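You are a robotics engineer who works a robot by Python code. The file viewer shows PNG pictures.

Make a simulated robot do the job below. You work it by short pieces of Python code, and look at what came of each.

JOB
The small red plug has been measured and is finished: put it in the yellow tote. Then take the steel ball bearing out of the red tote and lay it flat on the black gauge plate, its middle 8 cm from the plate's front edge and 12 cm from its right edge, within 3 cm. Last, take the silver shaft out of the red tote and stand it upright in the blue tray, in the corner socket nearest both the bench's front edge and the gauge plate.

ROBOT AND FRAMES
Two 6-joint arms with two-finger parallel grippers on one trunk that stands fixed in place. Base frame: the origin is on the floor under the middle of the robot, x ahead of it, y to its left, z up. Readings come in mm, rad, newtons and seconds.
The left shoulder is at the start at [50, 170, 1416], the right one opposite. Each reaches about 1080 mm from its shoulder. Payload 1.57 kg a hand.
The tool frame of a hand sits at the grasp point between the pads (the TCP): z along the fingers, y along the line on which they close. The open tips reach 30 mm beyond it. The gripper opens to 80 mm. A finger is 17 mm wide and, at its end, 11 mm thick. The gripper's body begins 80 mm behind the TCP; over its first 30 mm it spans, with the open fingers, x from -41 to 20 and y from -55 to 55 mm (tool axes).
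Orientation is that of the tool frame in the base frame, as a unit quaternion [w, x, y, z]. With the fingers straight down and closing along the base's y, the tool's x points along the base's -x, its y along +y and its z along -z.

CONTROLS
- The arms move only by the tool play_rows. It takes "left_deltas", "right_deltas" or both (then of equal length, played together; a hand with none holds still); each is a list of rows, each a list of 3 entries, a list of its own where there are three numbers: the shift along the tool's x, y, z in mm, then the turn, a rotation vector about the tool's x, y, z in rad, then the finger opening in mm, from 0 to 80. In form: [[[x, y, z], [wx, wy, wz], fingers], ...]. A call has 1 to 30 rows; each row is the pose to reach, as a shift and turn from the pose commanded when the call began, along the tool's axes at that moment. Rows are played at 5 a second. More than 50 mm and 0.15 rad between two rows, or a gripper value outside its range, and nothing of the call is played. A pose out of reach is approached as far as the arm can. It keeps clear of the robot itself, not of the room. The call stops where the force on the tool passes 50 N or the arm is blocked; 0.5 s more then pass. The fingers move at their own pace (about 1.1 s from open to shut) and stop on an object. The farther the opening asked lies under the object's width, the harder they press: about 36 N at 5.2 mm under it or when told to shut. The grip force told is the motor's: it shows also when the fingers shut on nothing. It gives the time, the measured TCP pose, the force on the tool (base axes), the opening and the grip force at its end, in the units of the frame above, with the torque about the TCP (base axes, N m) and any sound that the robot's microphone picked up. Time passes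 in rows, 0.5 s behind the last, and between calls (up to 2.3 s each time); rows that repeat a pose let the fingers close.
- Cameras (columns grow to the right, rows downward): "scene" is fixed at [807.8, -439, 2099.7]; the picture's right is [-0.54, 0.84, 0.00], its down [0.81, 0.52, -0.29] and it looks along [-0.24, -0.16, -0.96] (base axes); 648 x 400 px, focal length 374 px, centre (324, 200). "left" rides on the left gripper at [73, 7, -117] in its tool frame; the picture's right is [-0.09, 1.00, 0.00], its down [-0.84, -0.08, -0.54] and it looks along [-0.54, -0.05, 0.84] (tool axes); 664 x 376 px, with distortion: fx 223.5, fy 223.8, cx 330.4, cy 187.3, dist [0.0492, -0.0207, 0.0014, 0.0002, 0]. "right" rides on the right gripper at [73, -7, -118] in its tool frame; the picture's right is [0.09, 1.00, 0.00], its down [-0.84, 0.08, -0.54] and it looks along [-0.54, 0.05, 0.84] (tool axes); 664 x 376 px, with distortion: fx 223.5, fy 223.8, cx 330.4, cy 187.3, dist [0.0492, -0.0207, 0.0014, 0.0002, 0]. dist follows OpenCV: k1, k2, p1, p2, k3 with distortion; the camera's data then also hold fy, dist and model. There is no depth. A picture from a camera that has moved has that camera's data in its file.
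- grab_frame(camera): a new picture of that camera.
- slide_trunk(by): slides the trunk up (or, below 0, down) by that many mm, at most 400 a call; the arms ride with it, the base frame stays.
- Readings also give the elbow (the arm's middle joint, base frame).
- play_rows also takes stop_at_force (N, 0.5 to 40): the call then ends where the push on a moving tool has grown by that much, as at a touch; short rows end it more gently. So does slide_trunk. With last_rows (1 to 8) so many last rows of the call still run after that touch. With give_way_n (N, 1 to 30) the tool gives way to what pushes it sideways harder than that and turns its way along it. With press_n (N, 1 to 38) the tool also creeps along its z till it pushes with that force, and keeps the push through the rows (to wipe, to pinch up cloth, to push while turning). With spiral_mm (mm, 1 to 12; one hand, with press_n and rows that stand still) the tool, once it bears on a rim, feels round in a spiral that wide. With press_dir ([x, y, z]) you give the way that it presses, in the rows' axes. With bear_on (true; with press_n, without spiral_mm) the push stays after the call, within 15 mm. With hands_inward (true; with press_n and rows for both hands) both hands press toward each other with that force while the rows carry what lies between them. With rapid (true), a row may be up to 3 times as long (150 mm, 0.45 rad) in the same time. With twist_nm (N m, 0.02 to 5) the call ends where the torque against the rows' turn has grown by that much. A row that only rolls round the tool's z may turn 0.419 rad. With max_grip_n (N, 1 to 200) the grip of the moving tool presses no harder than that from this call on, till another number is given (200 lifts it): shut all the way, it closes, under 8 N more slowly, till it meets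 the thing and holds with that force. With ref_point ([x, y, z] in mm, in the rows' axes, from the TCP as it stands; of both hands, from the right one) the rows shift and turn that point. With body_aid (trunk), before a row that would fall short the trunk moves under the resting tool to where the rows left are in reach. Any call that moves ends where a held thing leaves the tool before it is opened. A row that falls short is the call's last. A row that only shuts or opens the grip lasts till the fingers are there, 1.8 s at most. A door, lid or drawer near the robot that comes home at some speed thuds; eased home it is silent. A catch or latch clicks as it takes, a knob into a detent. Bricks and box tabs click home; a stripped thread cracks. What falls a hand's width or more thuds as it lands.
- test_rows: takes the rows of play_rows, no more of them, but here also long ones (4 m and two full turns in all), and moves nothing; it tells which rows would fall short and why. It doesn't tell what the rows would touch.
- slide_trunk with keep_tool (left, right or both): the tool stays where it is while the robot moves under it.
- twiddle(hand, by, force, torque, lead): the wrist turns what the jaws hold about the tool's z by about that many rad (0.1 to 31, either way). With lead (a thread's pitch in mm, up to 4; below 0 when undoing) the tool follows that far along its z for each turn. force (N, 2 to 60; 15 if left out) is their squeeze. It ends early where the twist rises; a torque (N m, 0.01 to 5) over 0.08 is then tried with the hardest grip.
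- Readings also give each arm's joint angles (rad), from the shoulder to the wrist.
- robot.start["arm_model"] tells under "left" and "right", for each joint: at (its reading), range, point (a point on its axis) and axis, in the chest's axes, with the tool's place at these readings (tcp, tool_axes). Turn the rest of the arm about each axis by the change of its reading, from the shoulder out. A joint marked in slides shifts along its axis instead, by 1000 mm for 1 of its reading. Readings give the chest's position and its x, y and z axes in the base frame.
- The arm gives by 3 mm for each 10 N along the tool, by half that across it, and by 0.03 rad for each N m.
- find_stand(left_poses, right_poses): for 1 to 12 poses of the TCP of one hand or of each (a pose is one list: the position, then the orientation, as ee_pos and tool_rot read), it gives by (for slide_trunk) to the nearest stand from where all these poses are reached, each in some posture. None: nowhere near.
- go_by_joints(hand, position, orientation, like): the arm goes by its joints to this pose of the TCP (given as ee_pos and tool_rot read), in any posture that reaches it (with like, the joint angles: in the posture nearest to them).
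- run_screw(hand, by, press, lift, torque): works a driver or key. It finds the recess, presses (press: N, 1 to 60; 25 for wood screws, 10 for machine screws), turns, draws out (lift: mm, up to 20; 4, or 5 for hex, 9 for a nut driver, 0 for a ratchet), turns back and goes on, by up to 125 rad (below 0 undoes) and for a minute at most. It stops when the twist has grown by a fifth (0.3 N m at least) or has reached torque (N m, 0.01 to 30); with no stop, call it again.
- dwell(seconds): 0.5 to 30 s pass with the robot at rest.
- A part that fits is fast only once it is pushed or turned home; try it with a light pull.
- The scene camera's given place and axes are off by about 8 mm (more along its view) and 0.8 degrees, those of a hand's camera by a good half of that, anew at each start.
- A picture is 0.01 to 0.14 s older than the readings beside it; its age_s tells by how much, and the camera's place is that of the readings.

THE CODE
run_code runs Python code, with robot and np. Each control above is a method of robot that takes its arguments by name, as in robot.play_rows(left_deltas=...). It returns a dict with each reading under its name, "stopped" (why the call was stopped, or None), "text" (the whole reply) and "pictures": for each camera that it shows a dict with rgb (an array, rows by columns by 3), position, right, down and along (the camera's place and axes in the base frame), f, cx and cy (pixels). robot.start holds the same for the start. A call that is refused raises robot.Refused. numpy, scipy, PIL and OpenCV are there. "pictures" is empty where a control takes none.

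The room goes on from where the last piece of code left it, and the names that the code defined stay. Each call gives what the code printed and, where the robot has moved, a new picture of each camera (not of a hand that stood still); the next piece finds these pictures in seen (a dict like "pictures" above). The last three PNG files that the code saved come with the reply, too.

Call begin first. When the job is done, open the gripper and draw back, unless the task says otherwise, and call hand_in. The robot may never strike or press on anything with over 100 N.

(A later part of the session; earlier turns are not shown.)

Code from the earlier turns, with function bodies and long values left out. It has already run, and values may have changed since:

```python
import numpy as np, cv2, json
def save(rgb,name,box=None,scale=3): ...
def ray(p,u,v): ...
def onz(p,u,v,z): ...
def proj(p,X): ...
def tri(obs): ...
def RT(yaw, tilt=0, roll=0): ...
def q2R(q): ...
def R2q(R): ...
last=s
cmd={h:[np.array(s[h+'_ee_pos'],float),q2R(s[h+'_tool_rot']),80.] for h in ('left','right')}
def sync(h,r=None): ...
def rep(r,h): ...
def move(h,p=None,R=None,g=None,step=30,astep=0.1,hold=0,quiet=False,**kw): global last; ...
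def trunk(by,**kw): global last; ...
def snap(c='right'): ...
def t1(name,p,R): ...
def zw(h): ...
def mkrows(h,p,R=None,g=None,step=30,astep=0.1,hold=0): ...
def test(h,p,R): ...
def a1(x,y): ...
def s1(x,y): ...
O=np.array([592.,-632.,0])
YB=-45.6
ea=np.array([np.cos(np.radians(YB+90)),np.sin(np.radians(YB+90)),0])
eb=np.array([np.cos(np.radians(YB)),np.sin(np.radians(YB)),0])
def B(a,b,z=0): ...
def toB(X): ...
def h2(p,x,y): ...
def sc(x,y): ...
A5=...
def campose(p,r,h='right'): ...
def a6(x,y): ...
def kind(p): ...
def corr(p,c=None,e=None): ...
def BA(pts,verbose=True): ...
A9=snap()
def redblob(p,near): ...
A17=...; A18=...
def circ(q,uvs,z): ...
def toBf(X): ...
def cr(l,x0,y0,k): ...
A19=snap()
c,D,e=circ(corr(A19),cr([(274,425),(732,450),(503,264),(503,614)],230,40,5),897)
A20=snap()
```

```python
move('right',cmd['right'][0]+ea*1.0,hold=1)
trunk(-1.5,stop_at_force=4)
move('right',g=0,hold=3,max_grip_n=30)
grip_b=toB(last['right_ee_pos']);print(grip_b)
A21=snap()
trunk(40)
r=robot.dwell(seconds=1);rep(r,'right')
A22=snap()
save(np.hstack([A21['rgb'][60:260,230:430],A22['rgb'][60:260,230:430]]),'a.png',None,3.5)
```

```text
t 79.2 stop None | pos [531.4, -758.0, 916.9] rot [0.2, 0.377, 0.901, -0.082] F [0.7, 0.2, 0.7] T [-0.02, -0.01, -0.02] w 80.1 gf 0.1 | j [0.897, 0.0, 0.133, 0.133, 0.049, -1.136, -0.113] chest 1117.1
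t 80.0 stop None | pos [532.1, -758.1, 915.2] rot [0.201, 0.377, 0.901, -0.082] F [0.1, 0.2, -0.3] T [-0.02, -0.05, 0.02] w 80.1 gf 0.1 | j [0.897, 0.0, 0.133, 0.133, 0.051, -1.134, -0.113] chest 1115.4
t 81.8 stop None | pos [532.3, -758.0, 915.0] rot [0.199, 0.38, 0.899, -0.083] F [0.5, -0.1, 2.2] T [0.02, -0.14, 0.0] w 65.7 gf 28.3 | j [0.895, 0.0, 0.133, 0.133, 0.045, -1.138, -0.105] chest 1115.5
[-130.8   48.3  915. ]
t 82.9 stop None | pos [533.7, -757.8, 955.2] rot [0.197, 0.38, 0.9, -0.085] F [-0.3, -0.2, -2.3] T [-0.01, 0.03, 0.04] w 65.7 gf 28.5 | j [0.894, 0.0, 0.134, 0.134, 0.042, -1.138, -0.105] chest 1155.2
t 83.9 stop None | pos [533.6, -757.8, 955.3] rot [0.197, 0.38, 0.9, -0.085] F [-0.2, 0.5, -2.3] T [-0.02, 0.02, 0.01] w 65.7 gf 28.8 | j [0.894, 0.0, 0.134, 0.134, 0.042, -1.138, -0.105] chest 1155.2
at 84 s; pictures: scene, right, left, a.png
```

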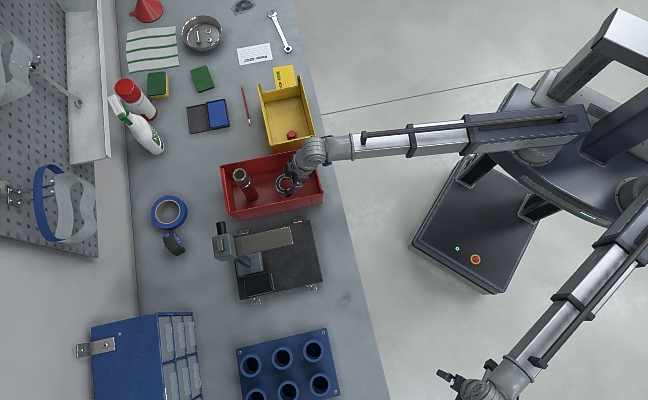

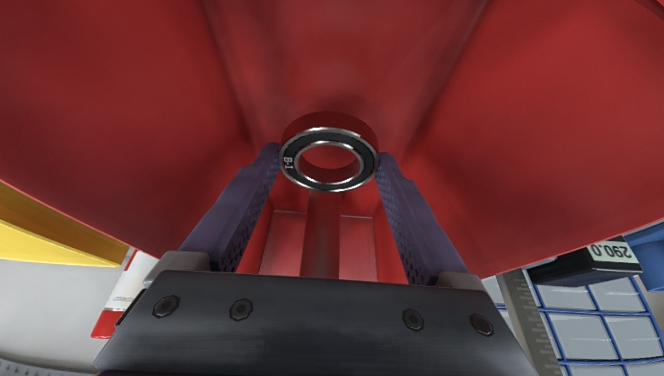

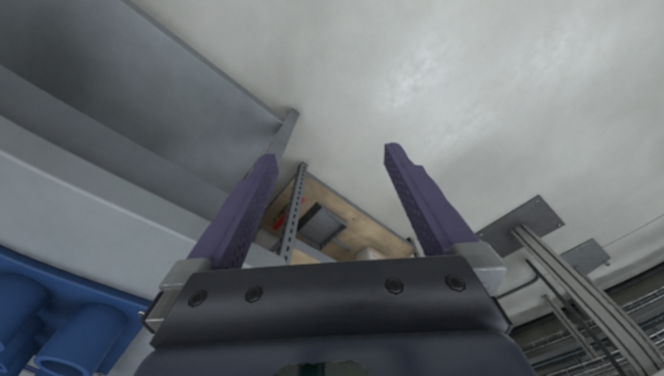

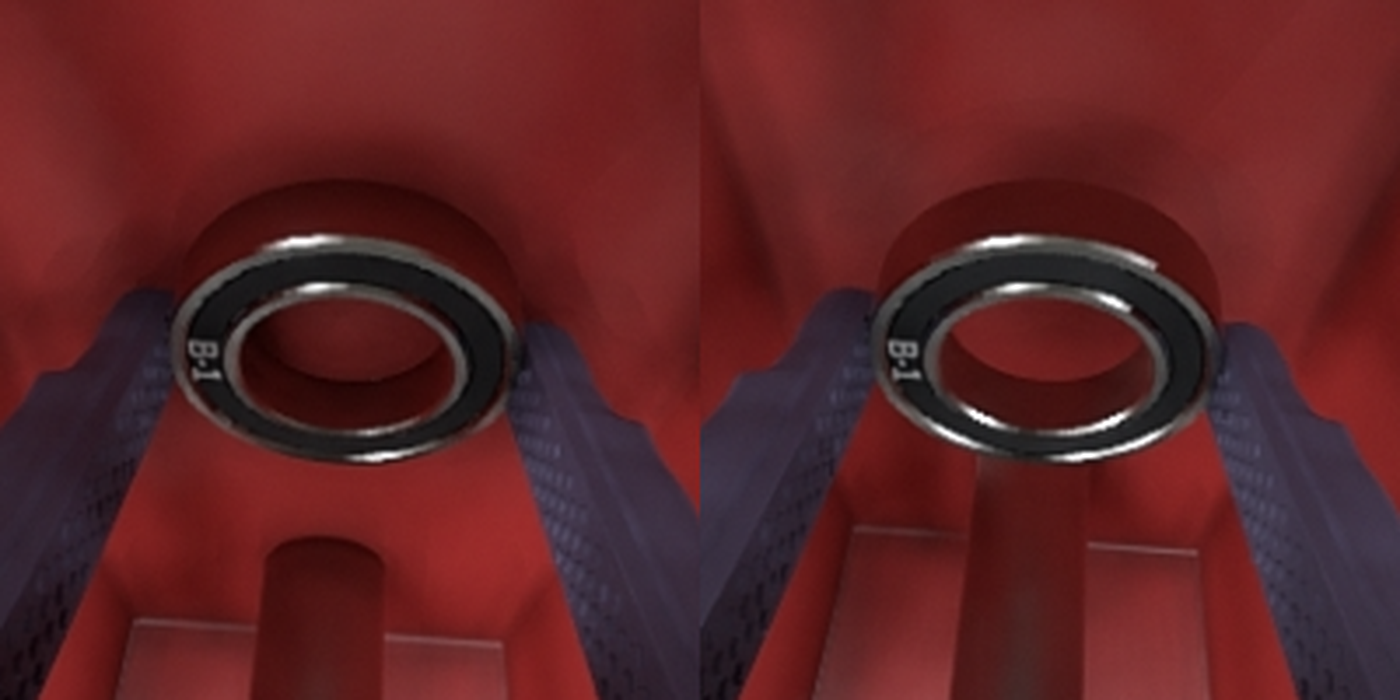

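```python
trunk(110)
move('right',B(-131,-10),step=25)
move('right',B(119,-10),step=25)
trunk(-70)
A23=snap(); save(A23['rgb'],'a.png',None,2)
for nm,p,uvs in (('A9',A9,[(402,62),(934,115)]),('A5',A5,[(385,192),(767,225)])):
    print(nm,[toB(onz(corr(p),*h2(p,*uv)[1:],919)) for uv in uvs])
```

```text
t 85.8 stop None | pos [532.9, -758.1, 1064.8] rot [0.197, 0.38, 0.9, -0.085] F [0.2, -0.7, -2.0] T [0.03, 0.0, 0.0] w 65.7 gf 28.3 | j [0.894, 0.0, 0.134, 0.134, 0.042, -1.14, -0.105] chest 1264.7
t 86.7 stop None | pos [490.7, -715.6, 1066.4] rot [0.198, 0.38, 0.899, -0.086] F [0.1, 0.3, -2.4] T [0.02, 0.01, -0.01] w 65.7 gf 28.6 | j [0.904, 0.0, 0.105, 0.105, 0.047, -1.138, -0.115] chest 1264.8
t 89.1 stop None | pos [670.8, -541.2, 1065.2] rot [0.198, 0.38, 0.9, -0.086] F [-0.3, 0.7, -2.2] T [0.0, 0.0, 0.03] w 65.7 gf 28.3 | j [0.499, 0.0, 0.115, 0.115, -0.14, -1.157, 0.33] chest 1265.4
t 90.5 stop None | pos [669.7, -540.1, 994.6] rot [0.198, 0.38, 0.9, -0.085] F [0.7, -0.4, -1.7] T [0.01, 0.0, 0.0] w 65.7 gf 28.3 | j [0.499, 0.0, 0.115, 0.115, -0.138, -1.155, 0.328] chest 1194.6
A9 [array([ -1.7,   6.2, 919. ]), array([198.2,   3.3, 919. ])]
A5 [array([3.00e-01, 4.60e+00, 9.19e+02]), array([197. ,   1.6, 919. ])]
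at 91 s; pictures: scene, right, left, a.png
```

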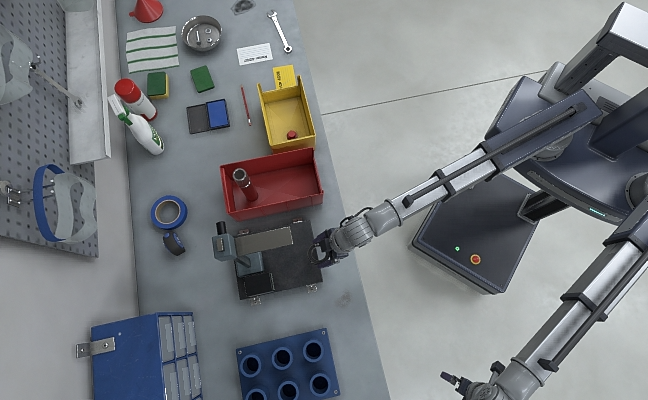

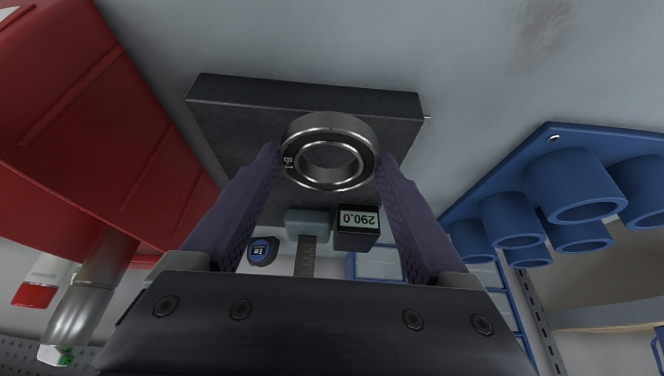

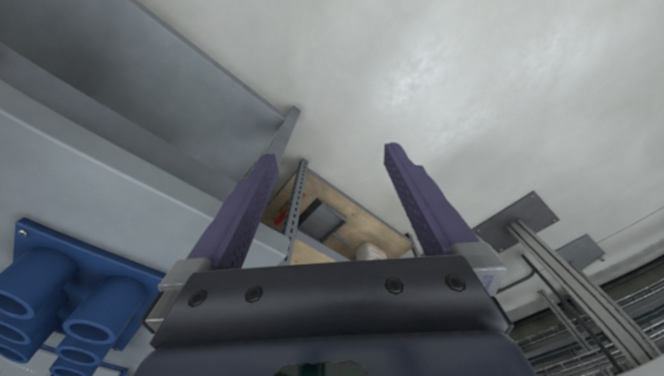

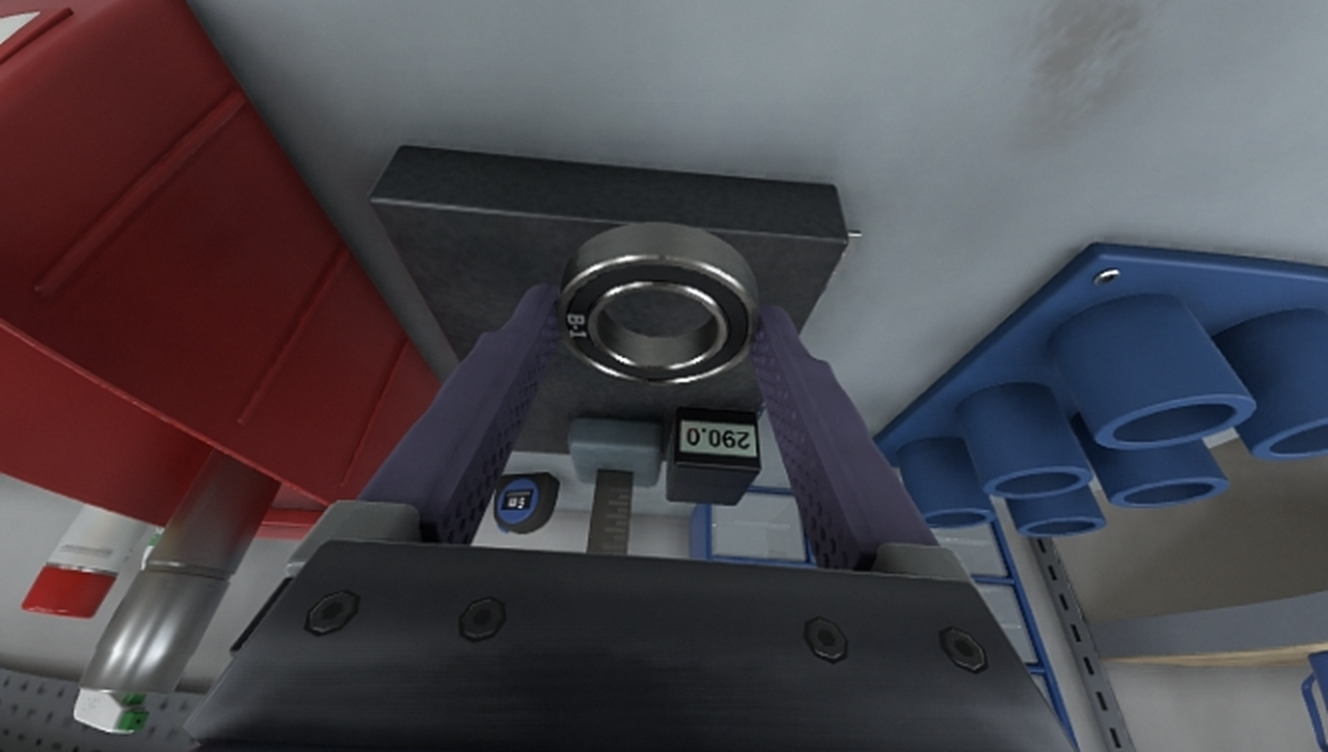

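```python
print([toB(onz(corr(A23),*h2(A23,*uv)[1:],919)) for uv in [(371,199),(847,241)]])
move('right',B(119.5,83.5-10.5),step=20,hold=1)
trunk(944-last['right_ee_pos'][2],stop_at_force=4)
print(toB(last['right_ee_pos']))
r=robot.dwell(seconds=0.6);rep(r,'right')
```

```text
[array([ -1.1,   4.1, 919. ]), array([196. ,   1.4, 919. ])]
t 92.1 stop None | pos [729.7, -600.0, 995.2] rot [0.198, 0.38, 0.9, -0.085] F [-0.5, -0.7, -1.8] T [0.02, 0.02, 0.0] w 65.7 gf 28.3 | j [0.534, 0.0, 0.155, 0.155, -0.124, -1.152, 0.291] chest 1194.5
t 95.5 stop the force on the tool changed by as much as was asked; the commanded pose is now the measured one | pos [729.2, -600.9, 950.6] rot [0.199, 0.38, 0.899, -0.085] F [-0.8, -0.8, -0.7] T [-0.03, -0.05, 0.0] w 65.7 gf 28.7 | j [0.534, 0.0, 0.155, 0.155, -0.124, -1.15, 0.291] chest 1150.9
[119.8  73.8 950.6]
t 96.1 stop None | pos [729.3, -600.9, 950.6] rot [0.199, 0.379, 0.9, -0.085] F [-0.4, 0.8, -0.6] T [-0.03, -0.04, 0.0] w 65.7 gf 28.3 | j [0.534, 0.0, 0.155, 0.155, -0.124, -1.15, 0.291] chest 1151.0
at 96 s; pictures: scene, right, left
```

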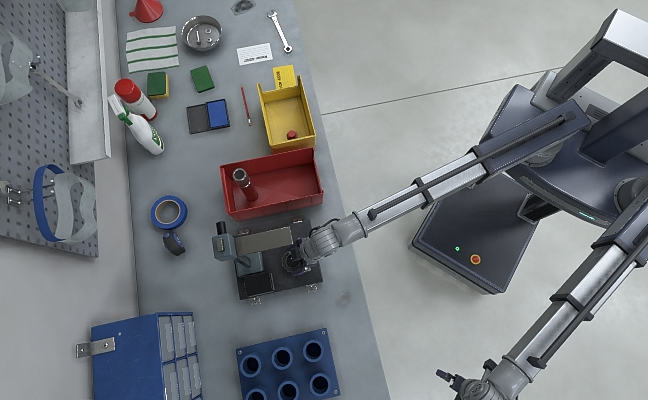

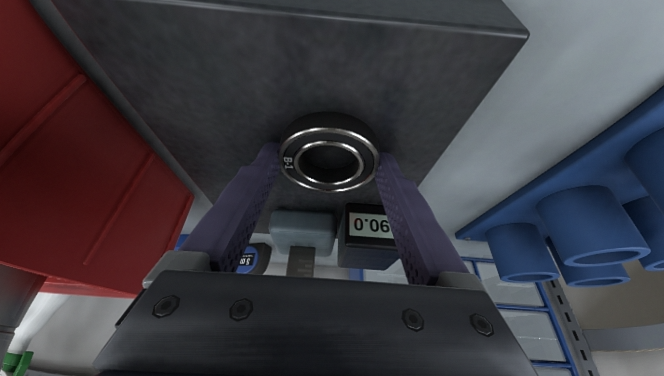

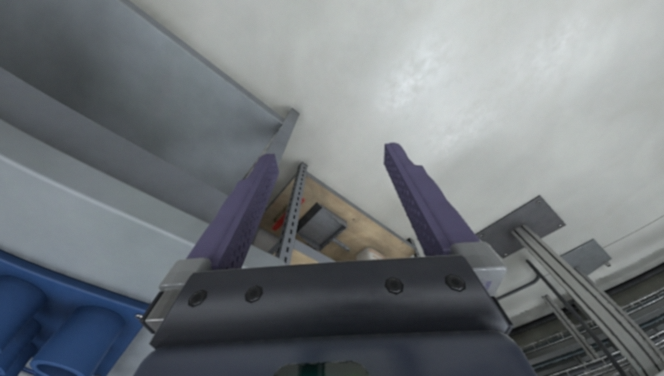

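```python
move('right',g=80,hold=3)
trunk(60)
move('right',B(110,15),RT(YB,25),hold=1)
A24=snap(); save(A24['rgb'],'a.png',(170,0,500,220),4)
```

```text
t 97.8 stop None | pos [728.7, -601.3, 950.7] rot [0.199, 0.379, 0.9, -0.085] F [-0.2, 0.1, -0.1] T [0.04, 0.0, -0.01] w 80.0 gf 0.0 | j [0.534, 0.0, 0.155, 0.155, -0.124, -1.15, 0.29] chest 1151.0
t 99.2 stop None | pos [728.9, -600.3, 1010.8] rot [0.198, 0.379, 0.9, -0.085] F [0.6, 0.2, -0.3] T [0.0, 0.02, -0.01] w 80.0 gf 0.0 | j [0.534, 0.0, 0.157, 0.157, -0.122, -1.152, 0.29] chest 1211.2
t 100.1 stop None | pos [680.4, -565.7, 1011.0] rot [0.199, 0.379, 0.9, -0.084] F [0.5, -0.4, -0.7] T [0.0, 0.0, 0.04] w 80.0 gf 0.0 | j [0.525, 0.0, 0.126, 0.126, -0.127, -1.152, 0.3] chest 1211.3
at 100 s; pictures: scene, right, left, a.png
```

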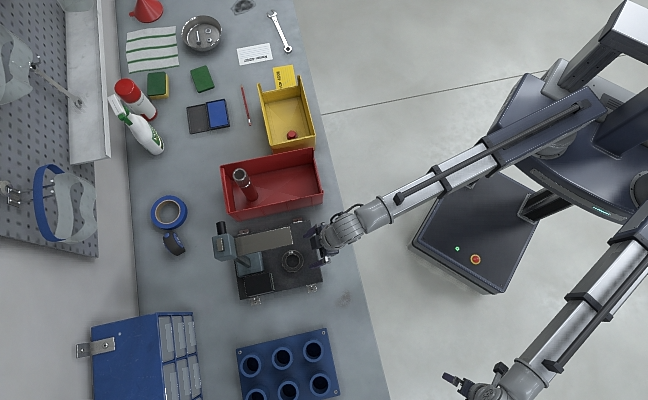

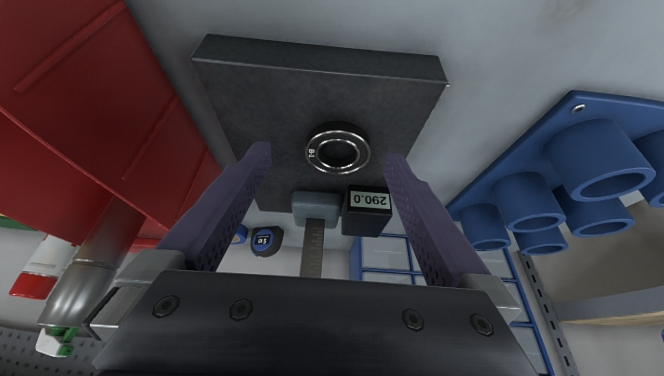

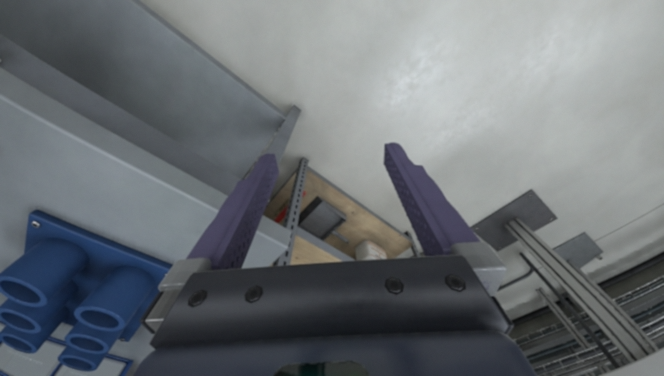

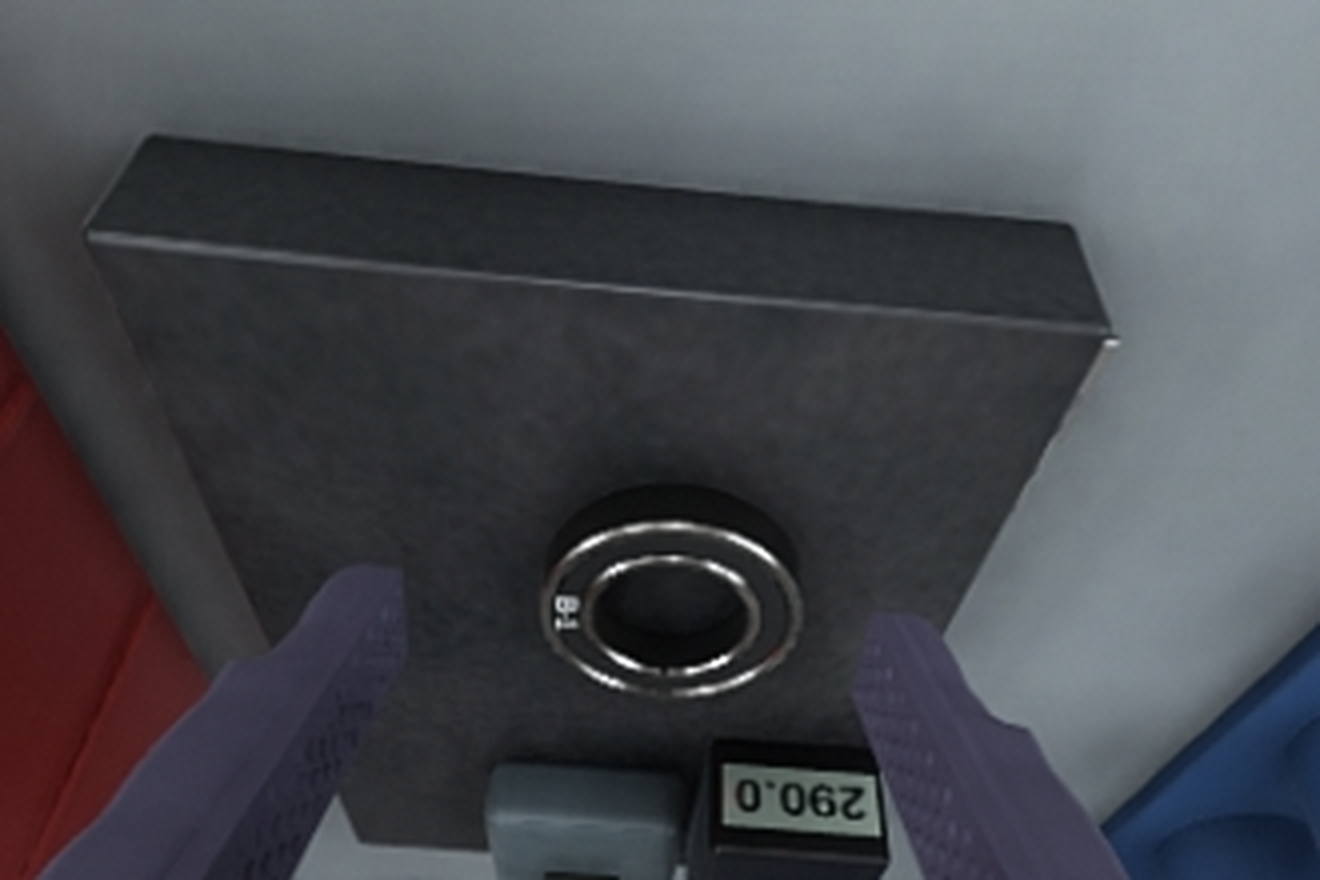

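```python
q=corr(A24)
c,D,e=circ(q,cr([(541,600),(803,616),(672,519),(672,700)],170,0,4),933);print(c,D,e)
FR,FL,BR=[toBf(onz(q,*uv,918))[:2] for uv in cr([(84,234),(1112,333),(358,842)],170,0,4)]
u=(FL-FR)/np.linalg.norm(FL-FR);v=np.array([-u[1],u[0]]);print(FR,FL,BR,'from right',(c-FR)@u,'from front',(c-FR)@v)
move('right',B(110,-20))
trunk(60)
if test('right',B(385,20),RT(YB,20)):
    move('right',B(385,20),RT(YB,20),hold=1); A25=snap()
    move('right',B(385,60),RT(YB,20),hold=1); 
    trunk(-40); A26=snap()
    save(A25['rgb'],'a.png',(230,0,430,200),5);save(A26['rgb'],'b.png',(230,0,430,200),5)
```

```text
[119.3  84.1] 70.2 [-0.6 -0.6  0.7  0.5]
[-1.98119483  5.65987333] [198.52107824   3.85853222] [-1.34146483e-01  2.65893208e+02] from right 120.57161165009822 from front 79.52652485505641
t 100.9 stop None | pos [655.0, -539.3, 1011.8] rot [0.2, 0.38, 0.899, -0.086] F [-0.7, -0.4, 0.1] T [0.0, 0.02, 0.0] w 80.0 gf 0.1 | j [0.51, 0.0, 0.11, 0.11, -0.134, -1.152, 0.318] chest 1211.3
t 102.2 stop None | pos [655.0, -539.8, 1072.3] rot [0.198, 0.38, 0.9, -0.084] F [0.3, 0.1, 0.2] T [-0.04, 0.0, -0.03] w 80.0 gf 0.0 | j [0.511, 0.0, 0.11, 0.11, -0.134, -1.154, 0.316] chest 1272.0
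test: every row is in reach
t 105.0 stop None | pos [881.4, -377.1, 1063.9] rot [0.163, 0.382, 0.907, -0.069] F [0.4, 0.7, 0.1] T [-0.01, -0.01, 0.0] w 80.0 gf 0.1 | j [0.192, 0.0, 0.195, 0.195, -0.209, -1.279, 0.635] chest 1271.5
t 105.9 stop None | pos [908.0, -405.2, 1065.4] rot [0.163, 0.382, 0.907, -0.069] F [-1.1, -0.9, 0.4] T [-0.02, 0.03, -0.01] w 80.0 gf 0.0 | j [0.22, 0.0, 0.211, 0.211, -0.201, -1.274, 0.607] chest 1271.5
t 107.0 stop None | pos [909.2, -405.4, 1023.0] rot [0.162, 0.382, 0.907, -0.068] F [-0.6, 0.6, -0.3] T [-0.01, -0.01, -0.04] w 80.0 gf 0.1 | j [0.22, 0.0, 0.213, 0.213, -0.201, -1.274, 0.607] chest 1231.6
at 107 s; pictures: scene, right, left, a.png, b.png
```

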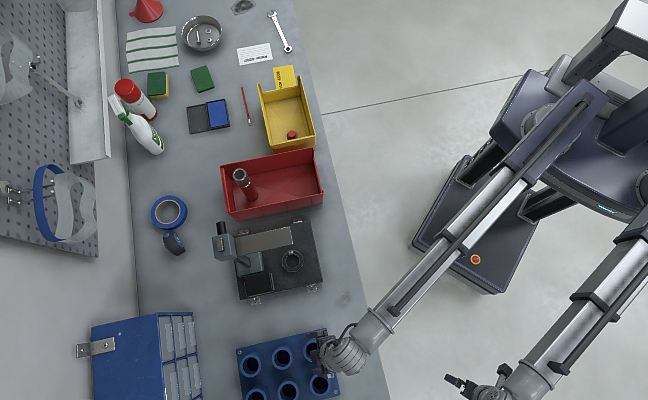

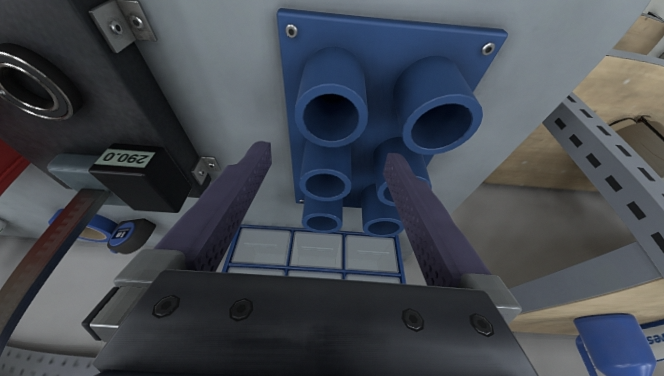

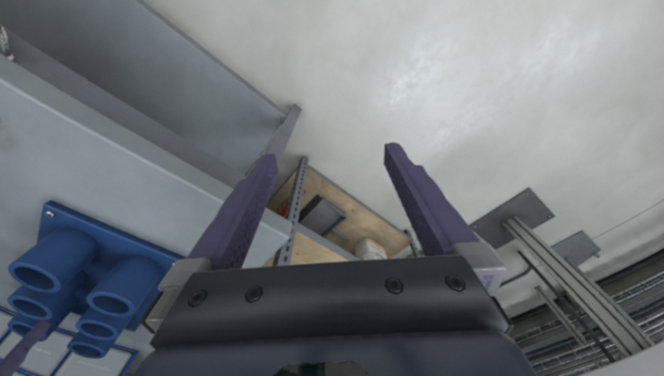

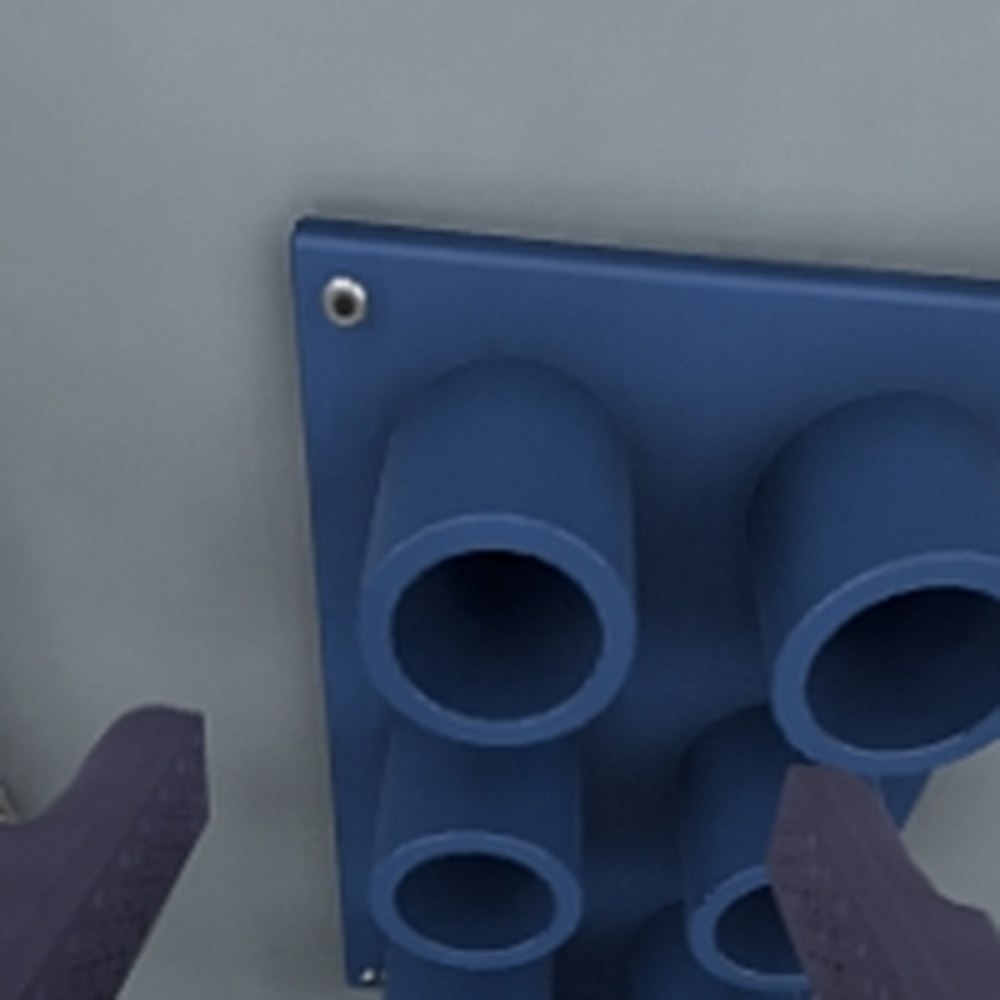

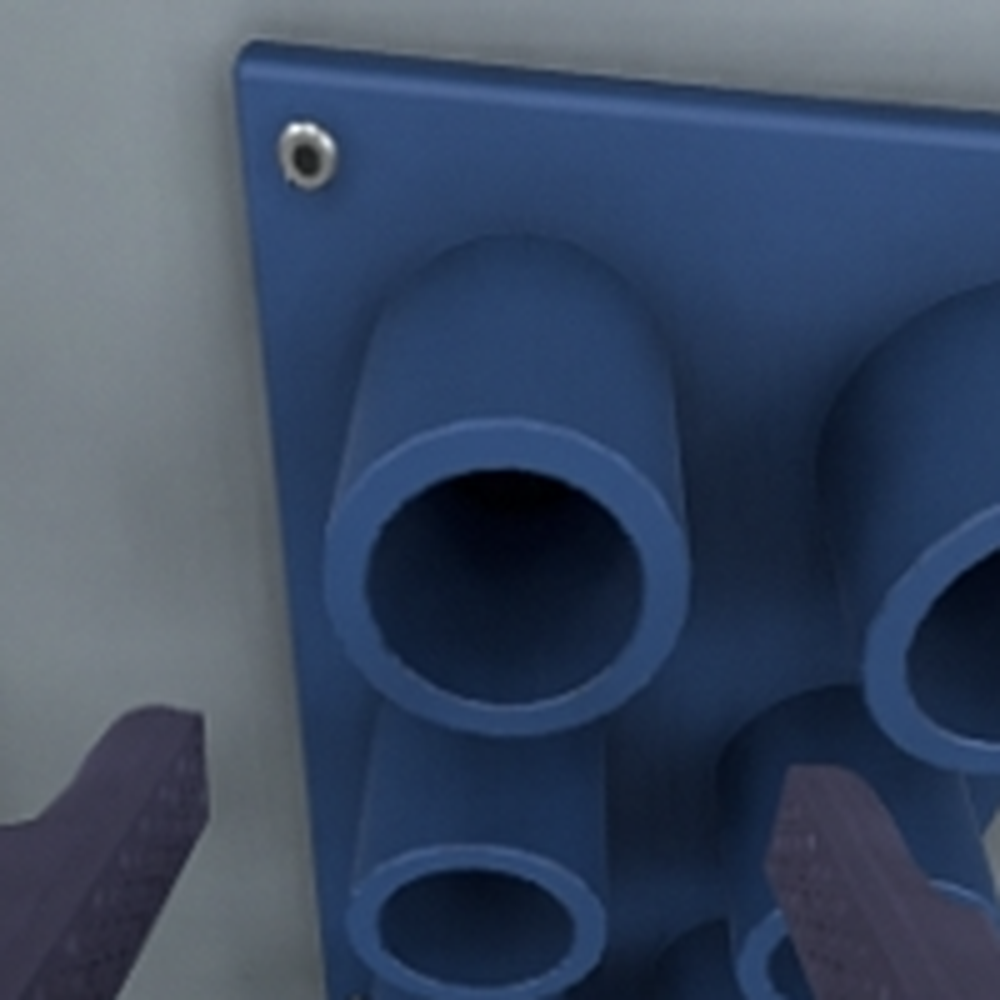

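```python
move('right',B(385,130),RT(YB,20),hold=1); A27=snap()
save(A27['rgb'],'a.png',(230,0,430,200),5)
for z in (953,956,959):
    print(z,circ(corr(A25),cr([(392,630),(603,638),(498,549),(498,721)],230,0,5),z),circ(corr(A26),cr([(366,580),(643,590),(505,469),(505,707)],230,0,5),z))
    print(z,circ(corr(A25),cr([(360,625),(636,636),(498,513),(498,746)],230,0,5),z),circ(corr(A26),cr([(326,572),(689,586),(507,418),(507,738)],230,0,5),z))
```

```text
!! stopped/short; err 11.9
t 107.9 stop None | pos [949.7, -447.0, 1023.6] rot [0.163, 0.379, 0.909, -0.065] F [0.5, 0.1, 0.3] T [0.01, 0.0, 0.02] w 80.0 gf 0.0 | j [0.258, 0.0, 0.236, 0.236, -0.18, -1.265, 0.56] chest 1231.6
   > right hand out of reach, approached as far as the arm can: row 3 (row 3: joint 2, 3 at its end (1 is at the shoulder); short by 13.0 mm and 0.0 rad)
953 (array([383.4,  70.3]), np.float64(45.6), array([ 0.1,  0.1, -0.1, -0.1])) (array([382.1,  71. ]), np.float64(46.3), array([-0.1, -0.1,  0.1,  0.1]))
953 (array([383.4,  70.3]), np.float64(60.5), array([-0.4, -0.4,  0.4,  0.3])) (array([382.5,  70.9]), np.float64(61.0), array([-0.4, -0.4,  0.5,  0.3]))
956 (array([383.3,  67.9]), np.float64(44.9), array([ 0.1,  0.1, -0.1, -0.1])) (array([382. ,  68.8]), np.float64(45.4), array([-0.1, -0.1,  0.1,  0.1]))
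956 (array([383.4,  68. ]), np.float64(59.6), array([-0.4, -0.4,  0.4,  0.3])) (array([382.4,  68.7]), np.float64(59.8), array([-0.4, -0.4,  0.4,  0.3]))
959 (array([383.2,  65.6]), np.float64(44.2), array([ 0.1,  0.1, -0.1, -0.1])) (array([381.9,  66.6]), np.float64(44.5), array([-0.1, -0.1,  0.1,  0.1]))
959 (array([383.3,  65.6]), np.float64(58.7), array([-0.4, -0.4,  0.4,  0.3])) (array([382.4,  66.5]), np.float64(58.7), array([-0.4, -0.4,  0.4,  0.3]))
at 108 s; pictures: scene, right, a.png
```

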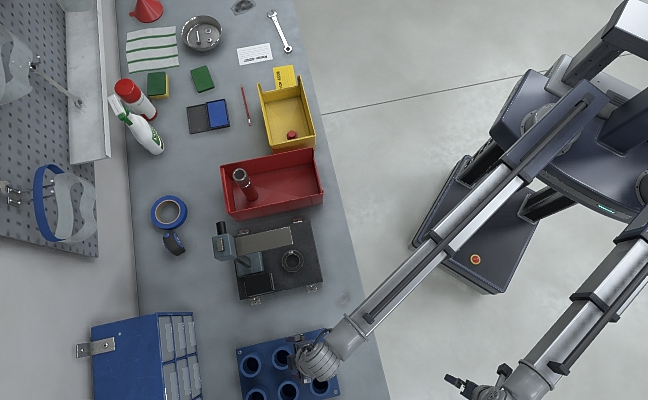

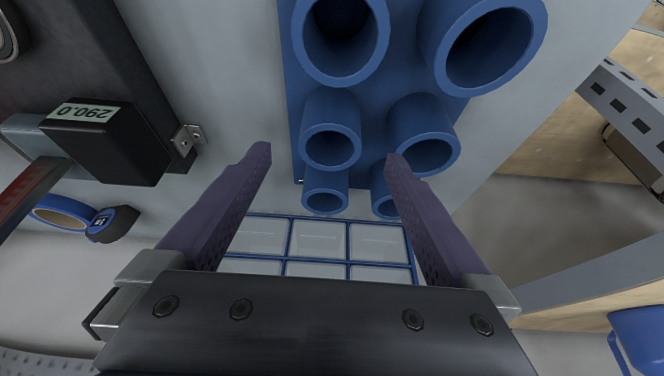

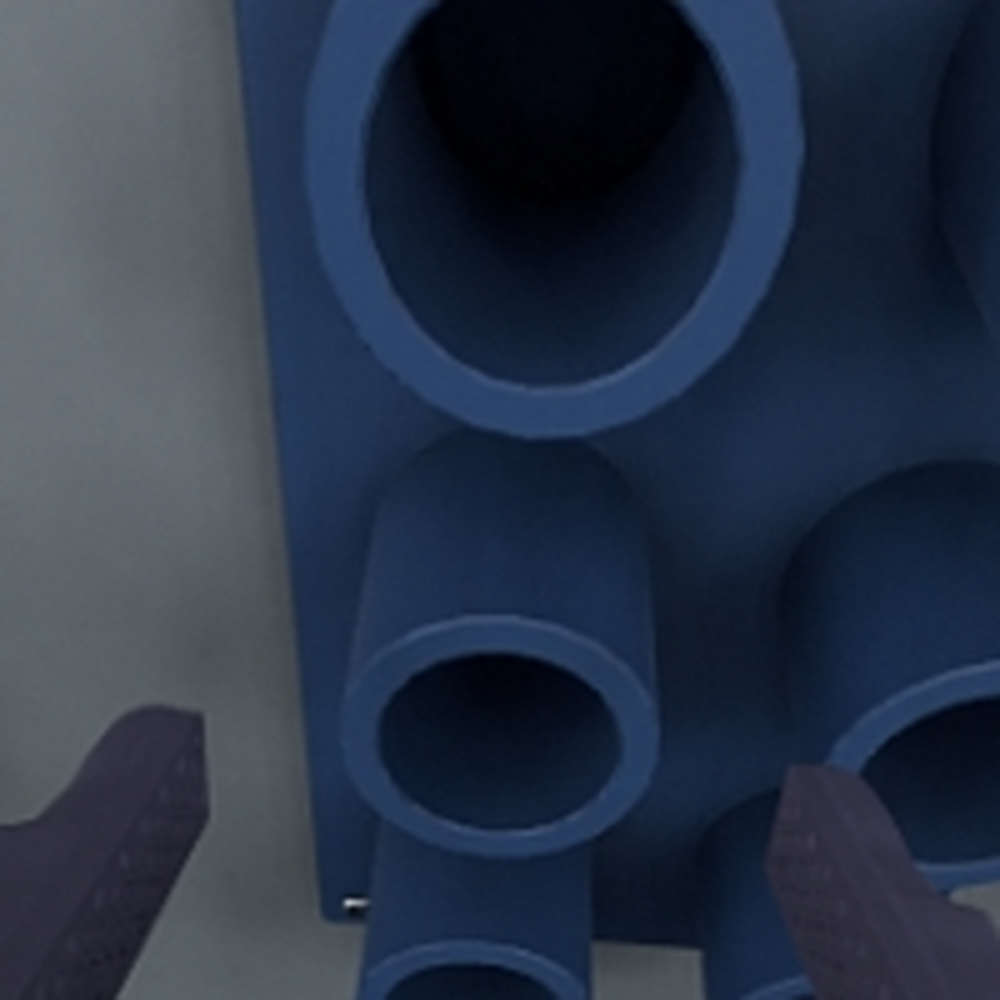

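```python
for z in (953,956,959): print(z,circ(corr(A27),cr([(363,165),(740,165),(548,390),(415,20),(698,20)],230,0,5),z))
move('right',B(385,-30),RT(YB,20))
trunk(130)
move('right',B(-131,-30),RT(YB,20),step=35)
move('right',B(-131,110),RT(YB,20),hold=1); A28=snap()
move('right',B(-131,170),RT(YB,20),hold=1); A29=snap()
save(A28['rgb'],'a.png',(230,60,430,280),5);save(A29['rgb'],'b.png',(230,0,430,220),5)
```

```text
953 (array([383. ,  68.7]), np.float64(46.5), array([-0.1, -0.2,  0.1,  0. ,  0.2]))
956 (array([382.9,  67.6]), np.float64(45.6), array([-0.1, -0.2,  0.1,  0. ,  0.2]))
959 (array([382.8,  66.5]), np.float64(44.7), array([-0.1, -0.2,  0.1,  0. ,  0.2]))
t 109.7 stop None | pos [843.5, -340.9, 1023.0] rot [0.16, 0.382, 0.908, -0.069] F [1.0, 0.3, 0.9] T [0.01, -0.01, -0.03] w 80.0 gf 0.1 | j [0.155, 0.0, 0.175, 0.175, -0.22, -1.292, 0.672] chest 1231.6
t 111.8 stop None | pos [844.2, -340.1, 1154.1] rot [0.159, 0.382, 0.908, -0.069] F [0.4, 0.0, 0.5] T [0.01, 0.0, 0.01] w 80.0 gf 0.1 | j [0.155, 0.0, 0.175, 0.175, -0.218, -1.292, 0.672] chest 1361.7
t 115.2 stop None | pos [475.6, -703.1, 1153.0] rot [0.162, 0.381, 0.908, -0.065] F [-0.5, -0.5, 0.4] T [-0.02, 0.03, 0.02] w 80.0 gf 0.1 | j [0.909, 0.0, 0.103, 0.103, 0.044, -1.222, -0.12] chest 1362.6
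t 116.9 stop None | pos [574.5, -802.4, 1154.5] rot [0.162, 0.381, 0.908, -0.068] F [0.8, -0.2, 0.3] T [-0.01, 0.0, 0.0] w 80.0 gf 0.0 | j [0.888, 0.0, 0.173, 0.173, 0.033, -1.222, -0.098] chest 1362.7
t 118.8 stop None | pos [615.9, -844.5, 1154.1] rot [0.159, 0.382, 0.908, -0.067] F [0.1, -0.6, 0.1] T [0.01, 0.01, -0.02] w 80.0 gf 0.1 | j [0.88, 0.0, 0.202, 0.202, 0.031, -1.222, -0.089] chest 1362.6
at 119 s; pictures: scene, right, left, a.png, b.png
```

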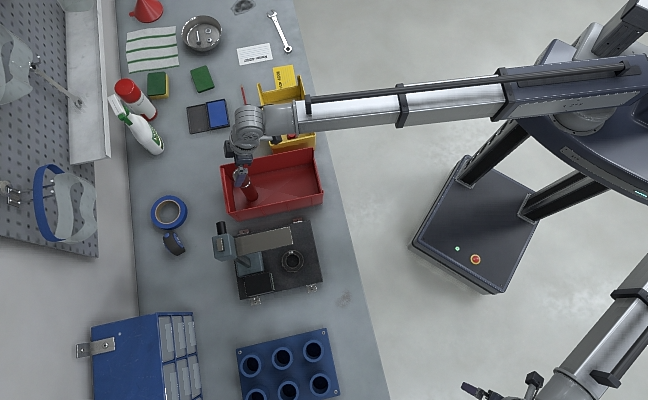

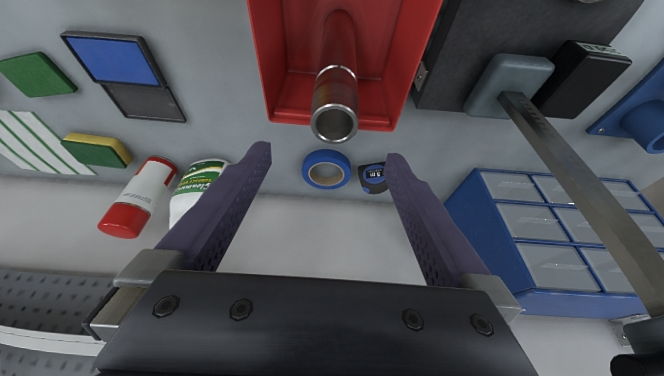

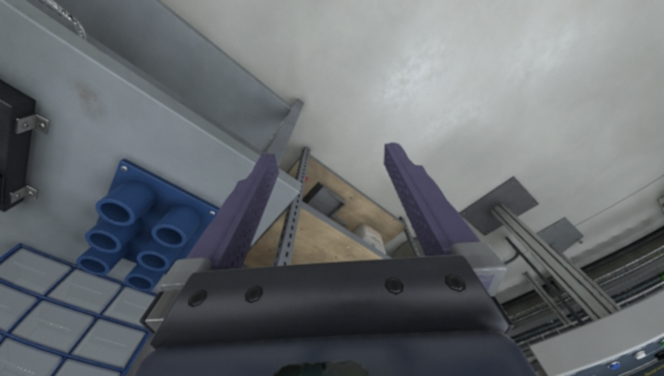

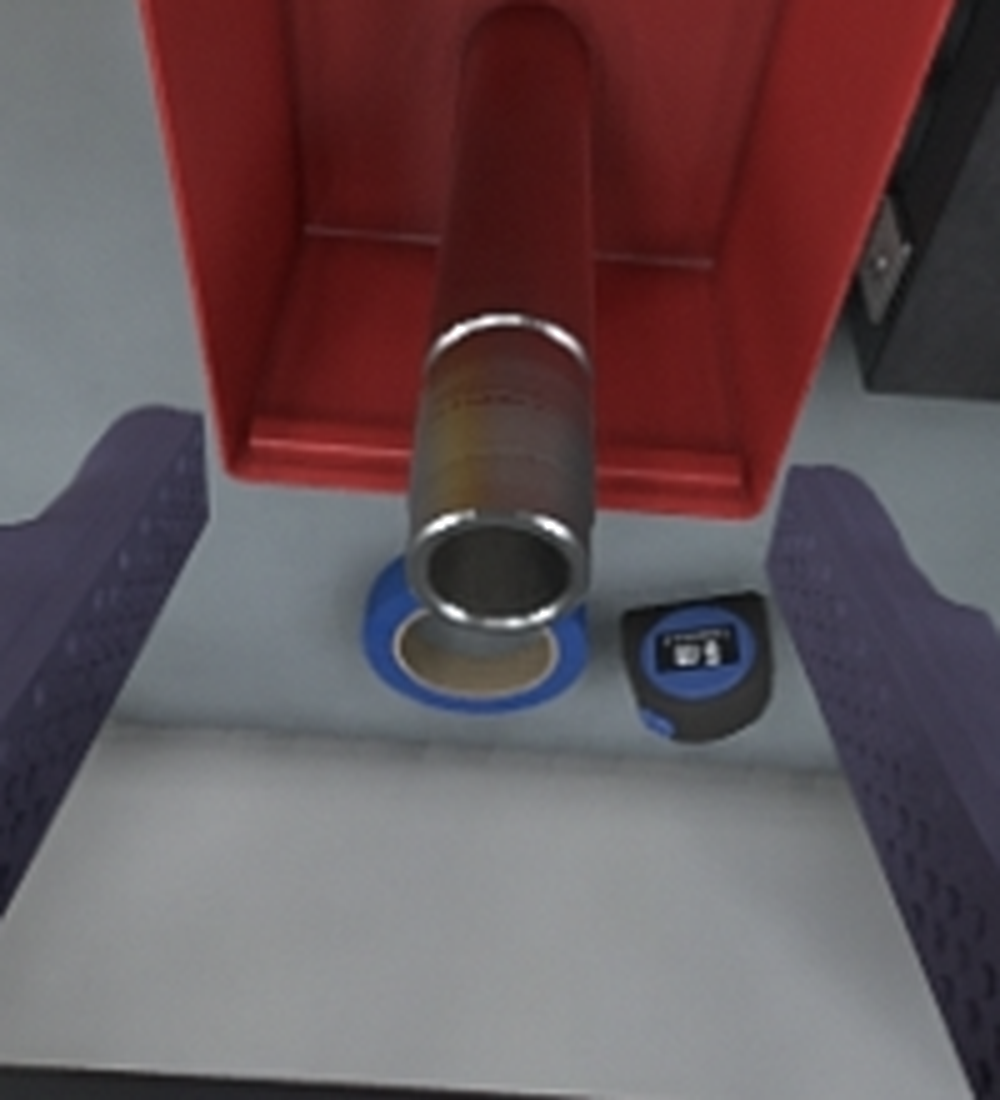

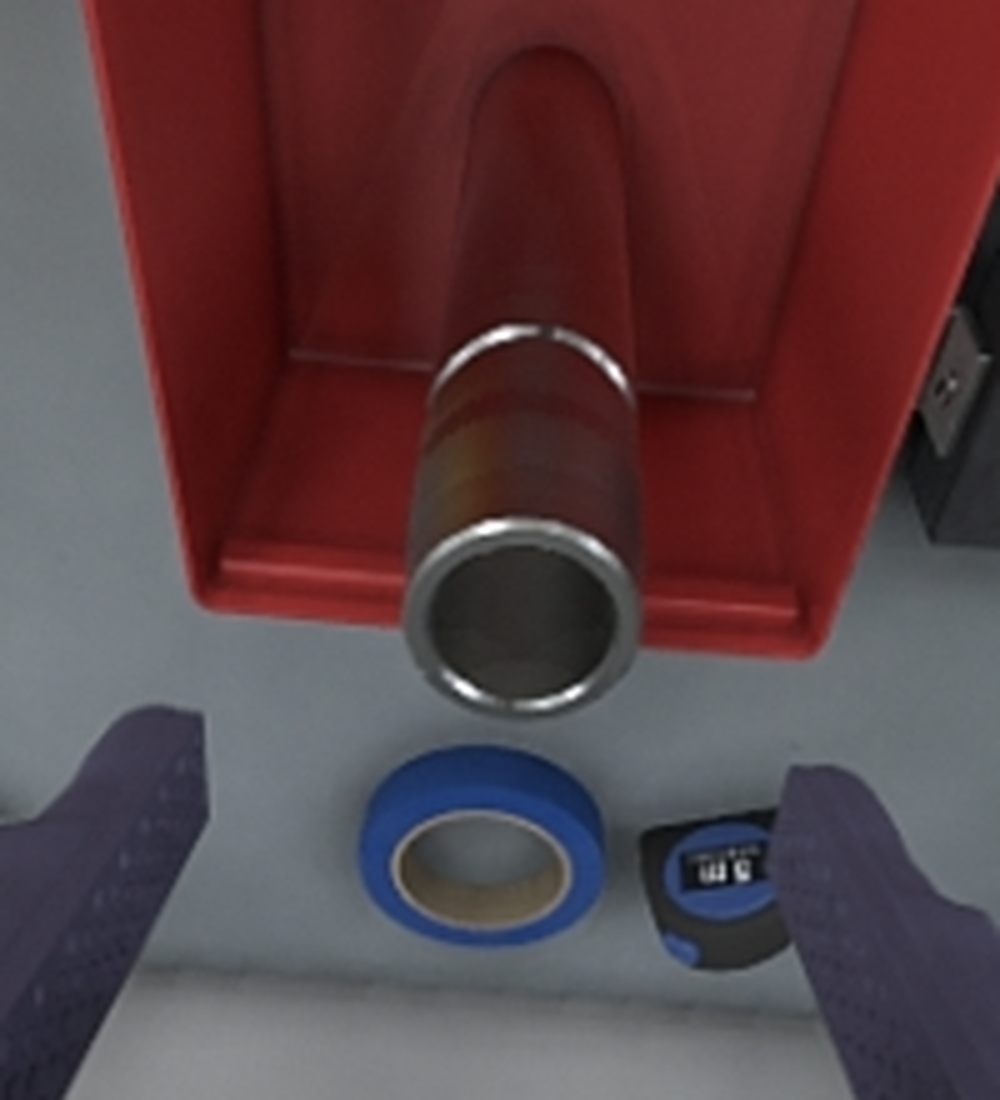

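```python
for z in (1089,1092,1095):
    print(z,circ(corr(A28),cr([(410,566),(591,574),(501,510),(501,632)],230,60,5),z),circ(corr(A29),cr([(404,615),(641,621),(523,517),(523,717)],230,0,5),z))
print('foot',circ(corr(A29),cr([(474,108),(490,70),(546,44),(598,72),(616,115)],230,0,5),882))
print('foot',circ(corr(A19),cr([(392,778),(420,755),(468,745),(515,759),(545,788)],230,40,5),882))
print('step',toB(tri([(corr(A28),*cr([(510,316)],230,60,5)[0]),(corr(A29),*cr([(535,326)],230,0,5)[0])])[0]))
```

```text
1089 (array([-129.3,  183.8]), np.float64(38.6), array([-0.3, -0.3,  0.3,  0.3])) (array([-132.4,  179.8]), np.float64(38.8), array([-0.1, -0.1,  0.1,  0.1]))
1092 (array([-129.5,  180.3]), np.float64(37.8), array([-0.3, -0.3,  0.3,  0.3])) (array([-132.6,  177.6]), np.float64(38.0), array([-0.1, -0.1,  0.1,  0.1]))
1095 (array([-129.7,  176.8]), np.float64(37.1), array([-0.3, -0.3,  0.3,  0.3])) (array([-132.7,  175.3]), np.float64(37.3), array([-0.1, -0.1,  0.1,  0.1]))
foot (array([-132.7,  178. ]), np.float64(39.4), array([-0.2,  0.3, -0.1, -0.1,  0.1]))
foot (array([-130.8,  183.9]), np.float64(38.7), array([ 0.2, -0.7,  0.9, -0.6,  0.2]))
step [-132.8  155.3 1040.3]
at 119 s; pictures: none, as the robot has not moved
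```

```python
move('right',B(-132,174),RT(YB,20),g=70,hold=1)
trunk(1072-last['right_ee_pos'][2],stop_at_force=4)
print(toB(last['right_ee_pos']))
A30=snap(); save(A30['rgb'],'a.png',(210,0,450,290),4)
```

```text
t 119.9 stop None | pos [618.0, -848.7, 1153.5] rot [0.164, 0.381, 0.907, -0.069] F [0.3, 0.0, -0.2] T [0.04, 0.0, -0.01] w 69.8 gf 0.0 | j [0.881, 0.0, 0.204, 0.204, 0.031, -1.215, -0.091] chest 1362.6
t 125.7 stop None | pos [617.8, -848.9, 1071.6] rot [0.163, 0.381, 0.907, -0.068] F [-0.1, 0.0, -0.5] T [-0.01, 0.01, 0.0] w 69.8 gf 0.0 | j [0.881, 0.0, 0.204, 0.204, 0.031, -1.216, -0.091] chest 1280.1
[-133.3  173.  1071.6]
at 126 s; pictures: scene, right, left, a.png
```

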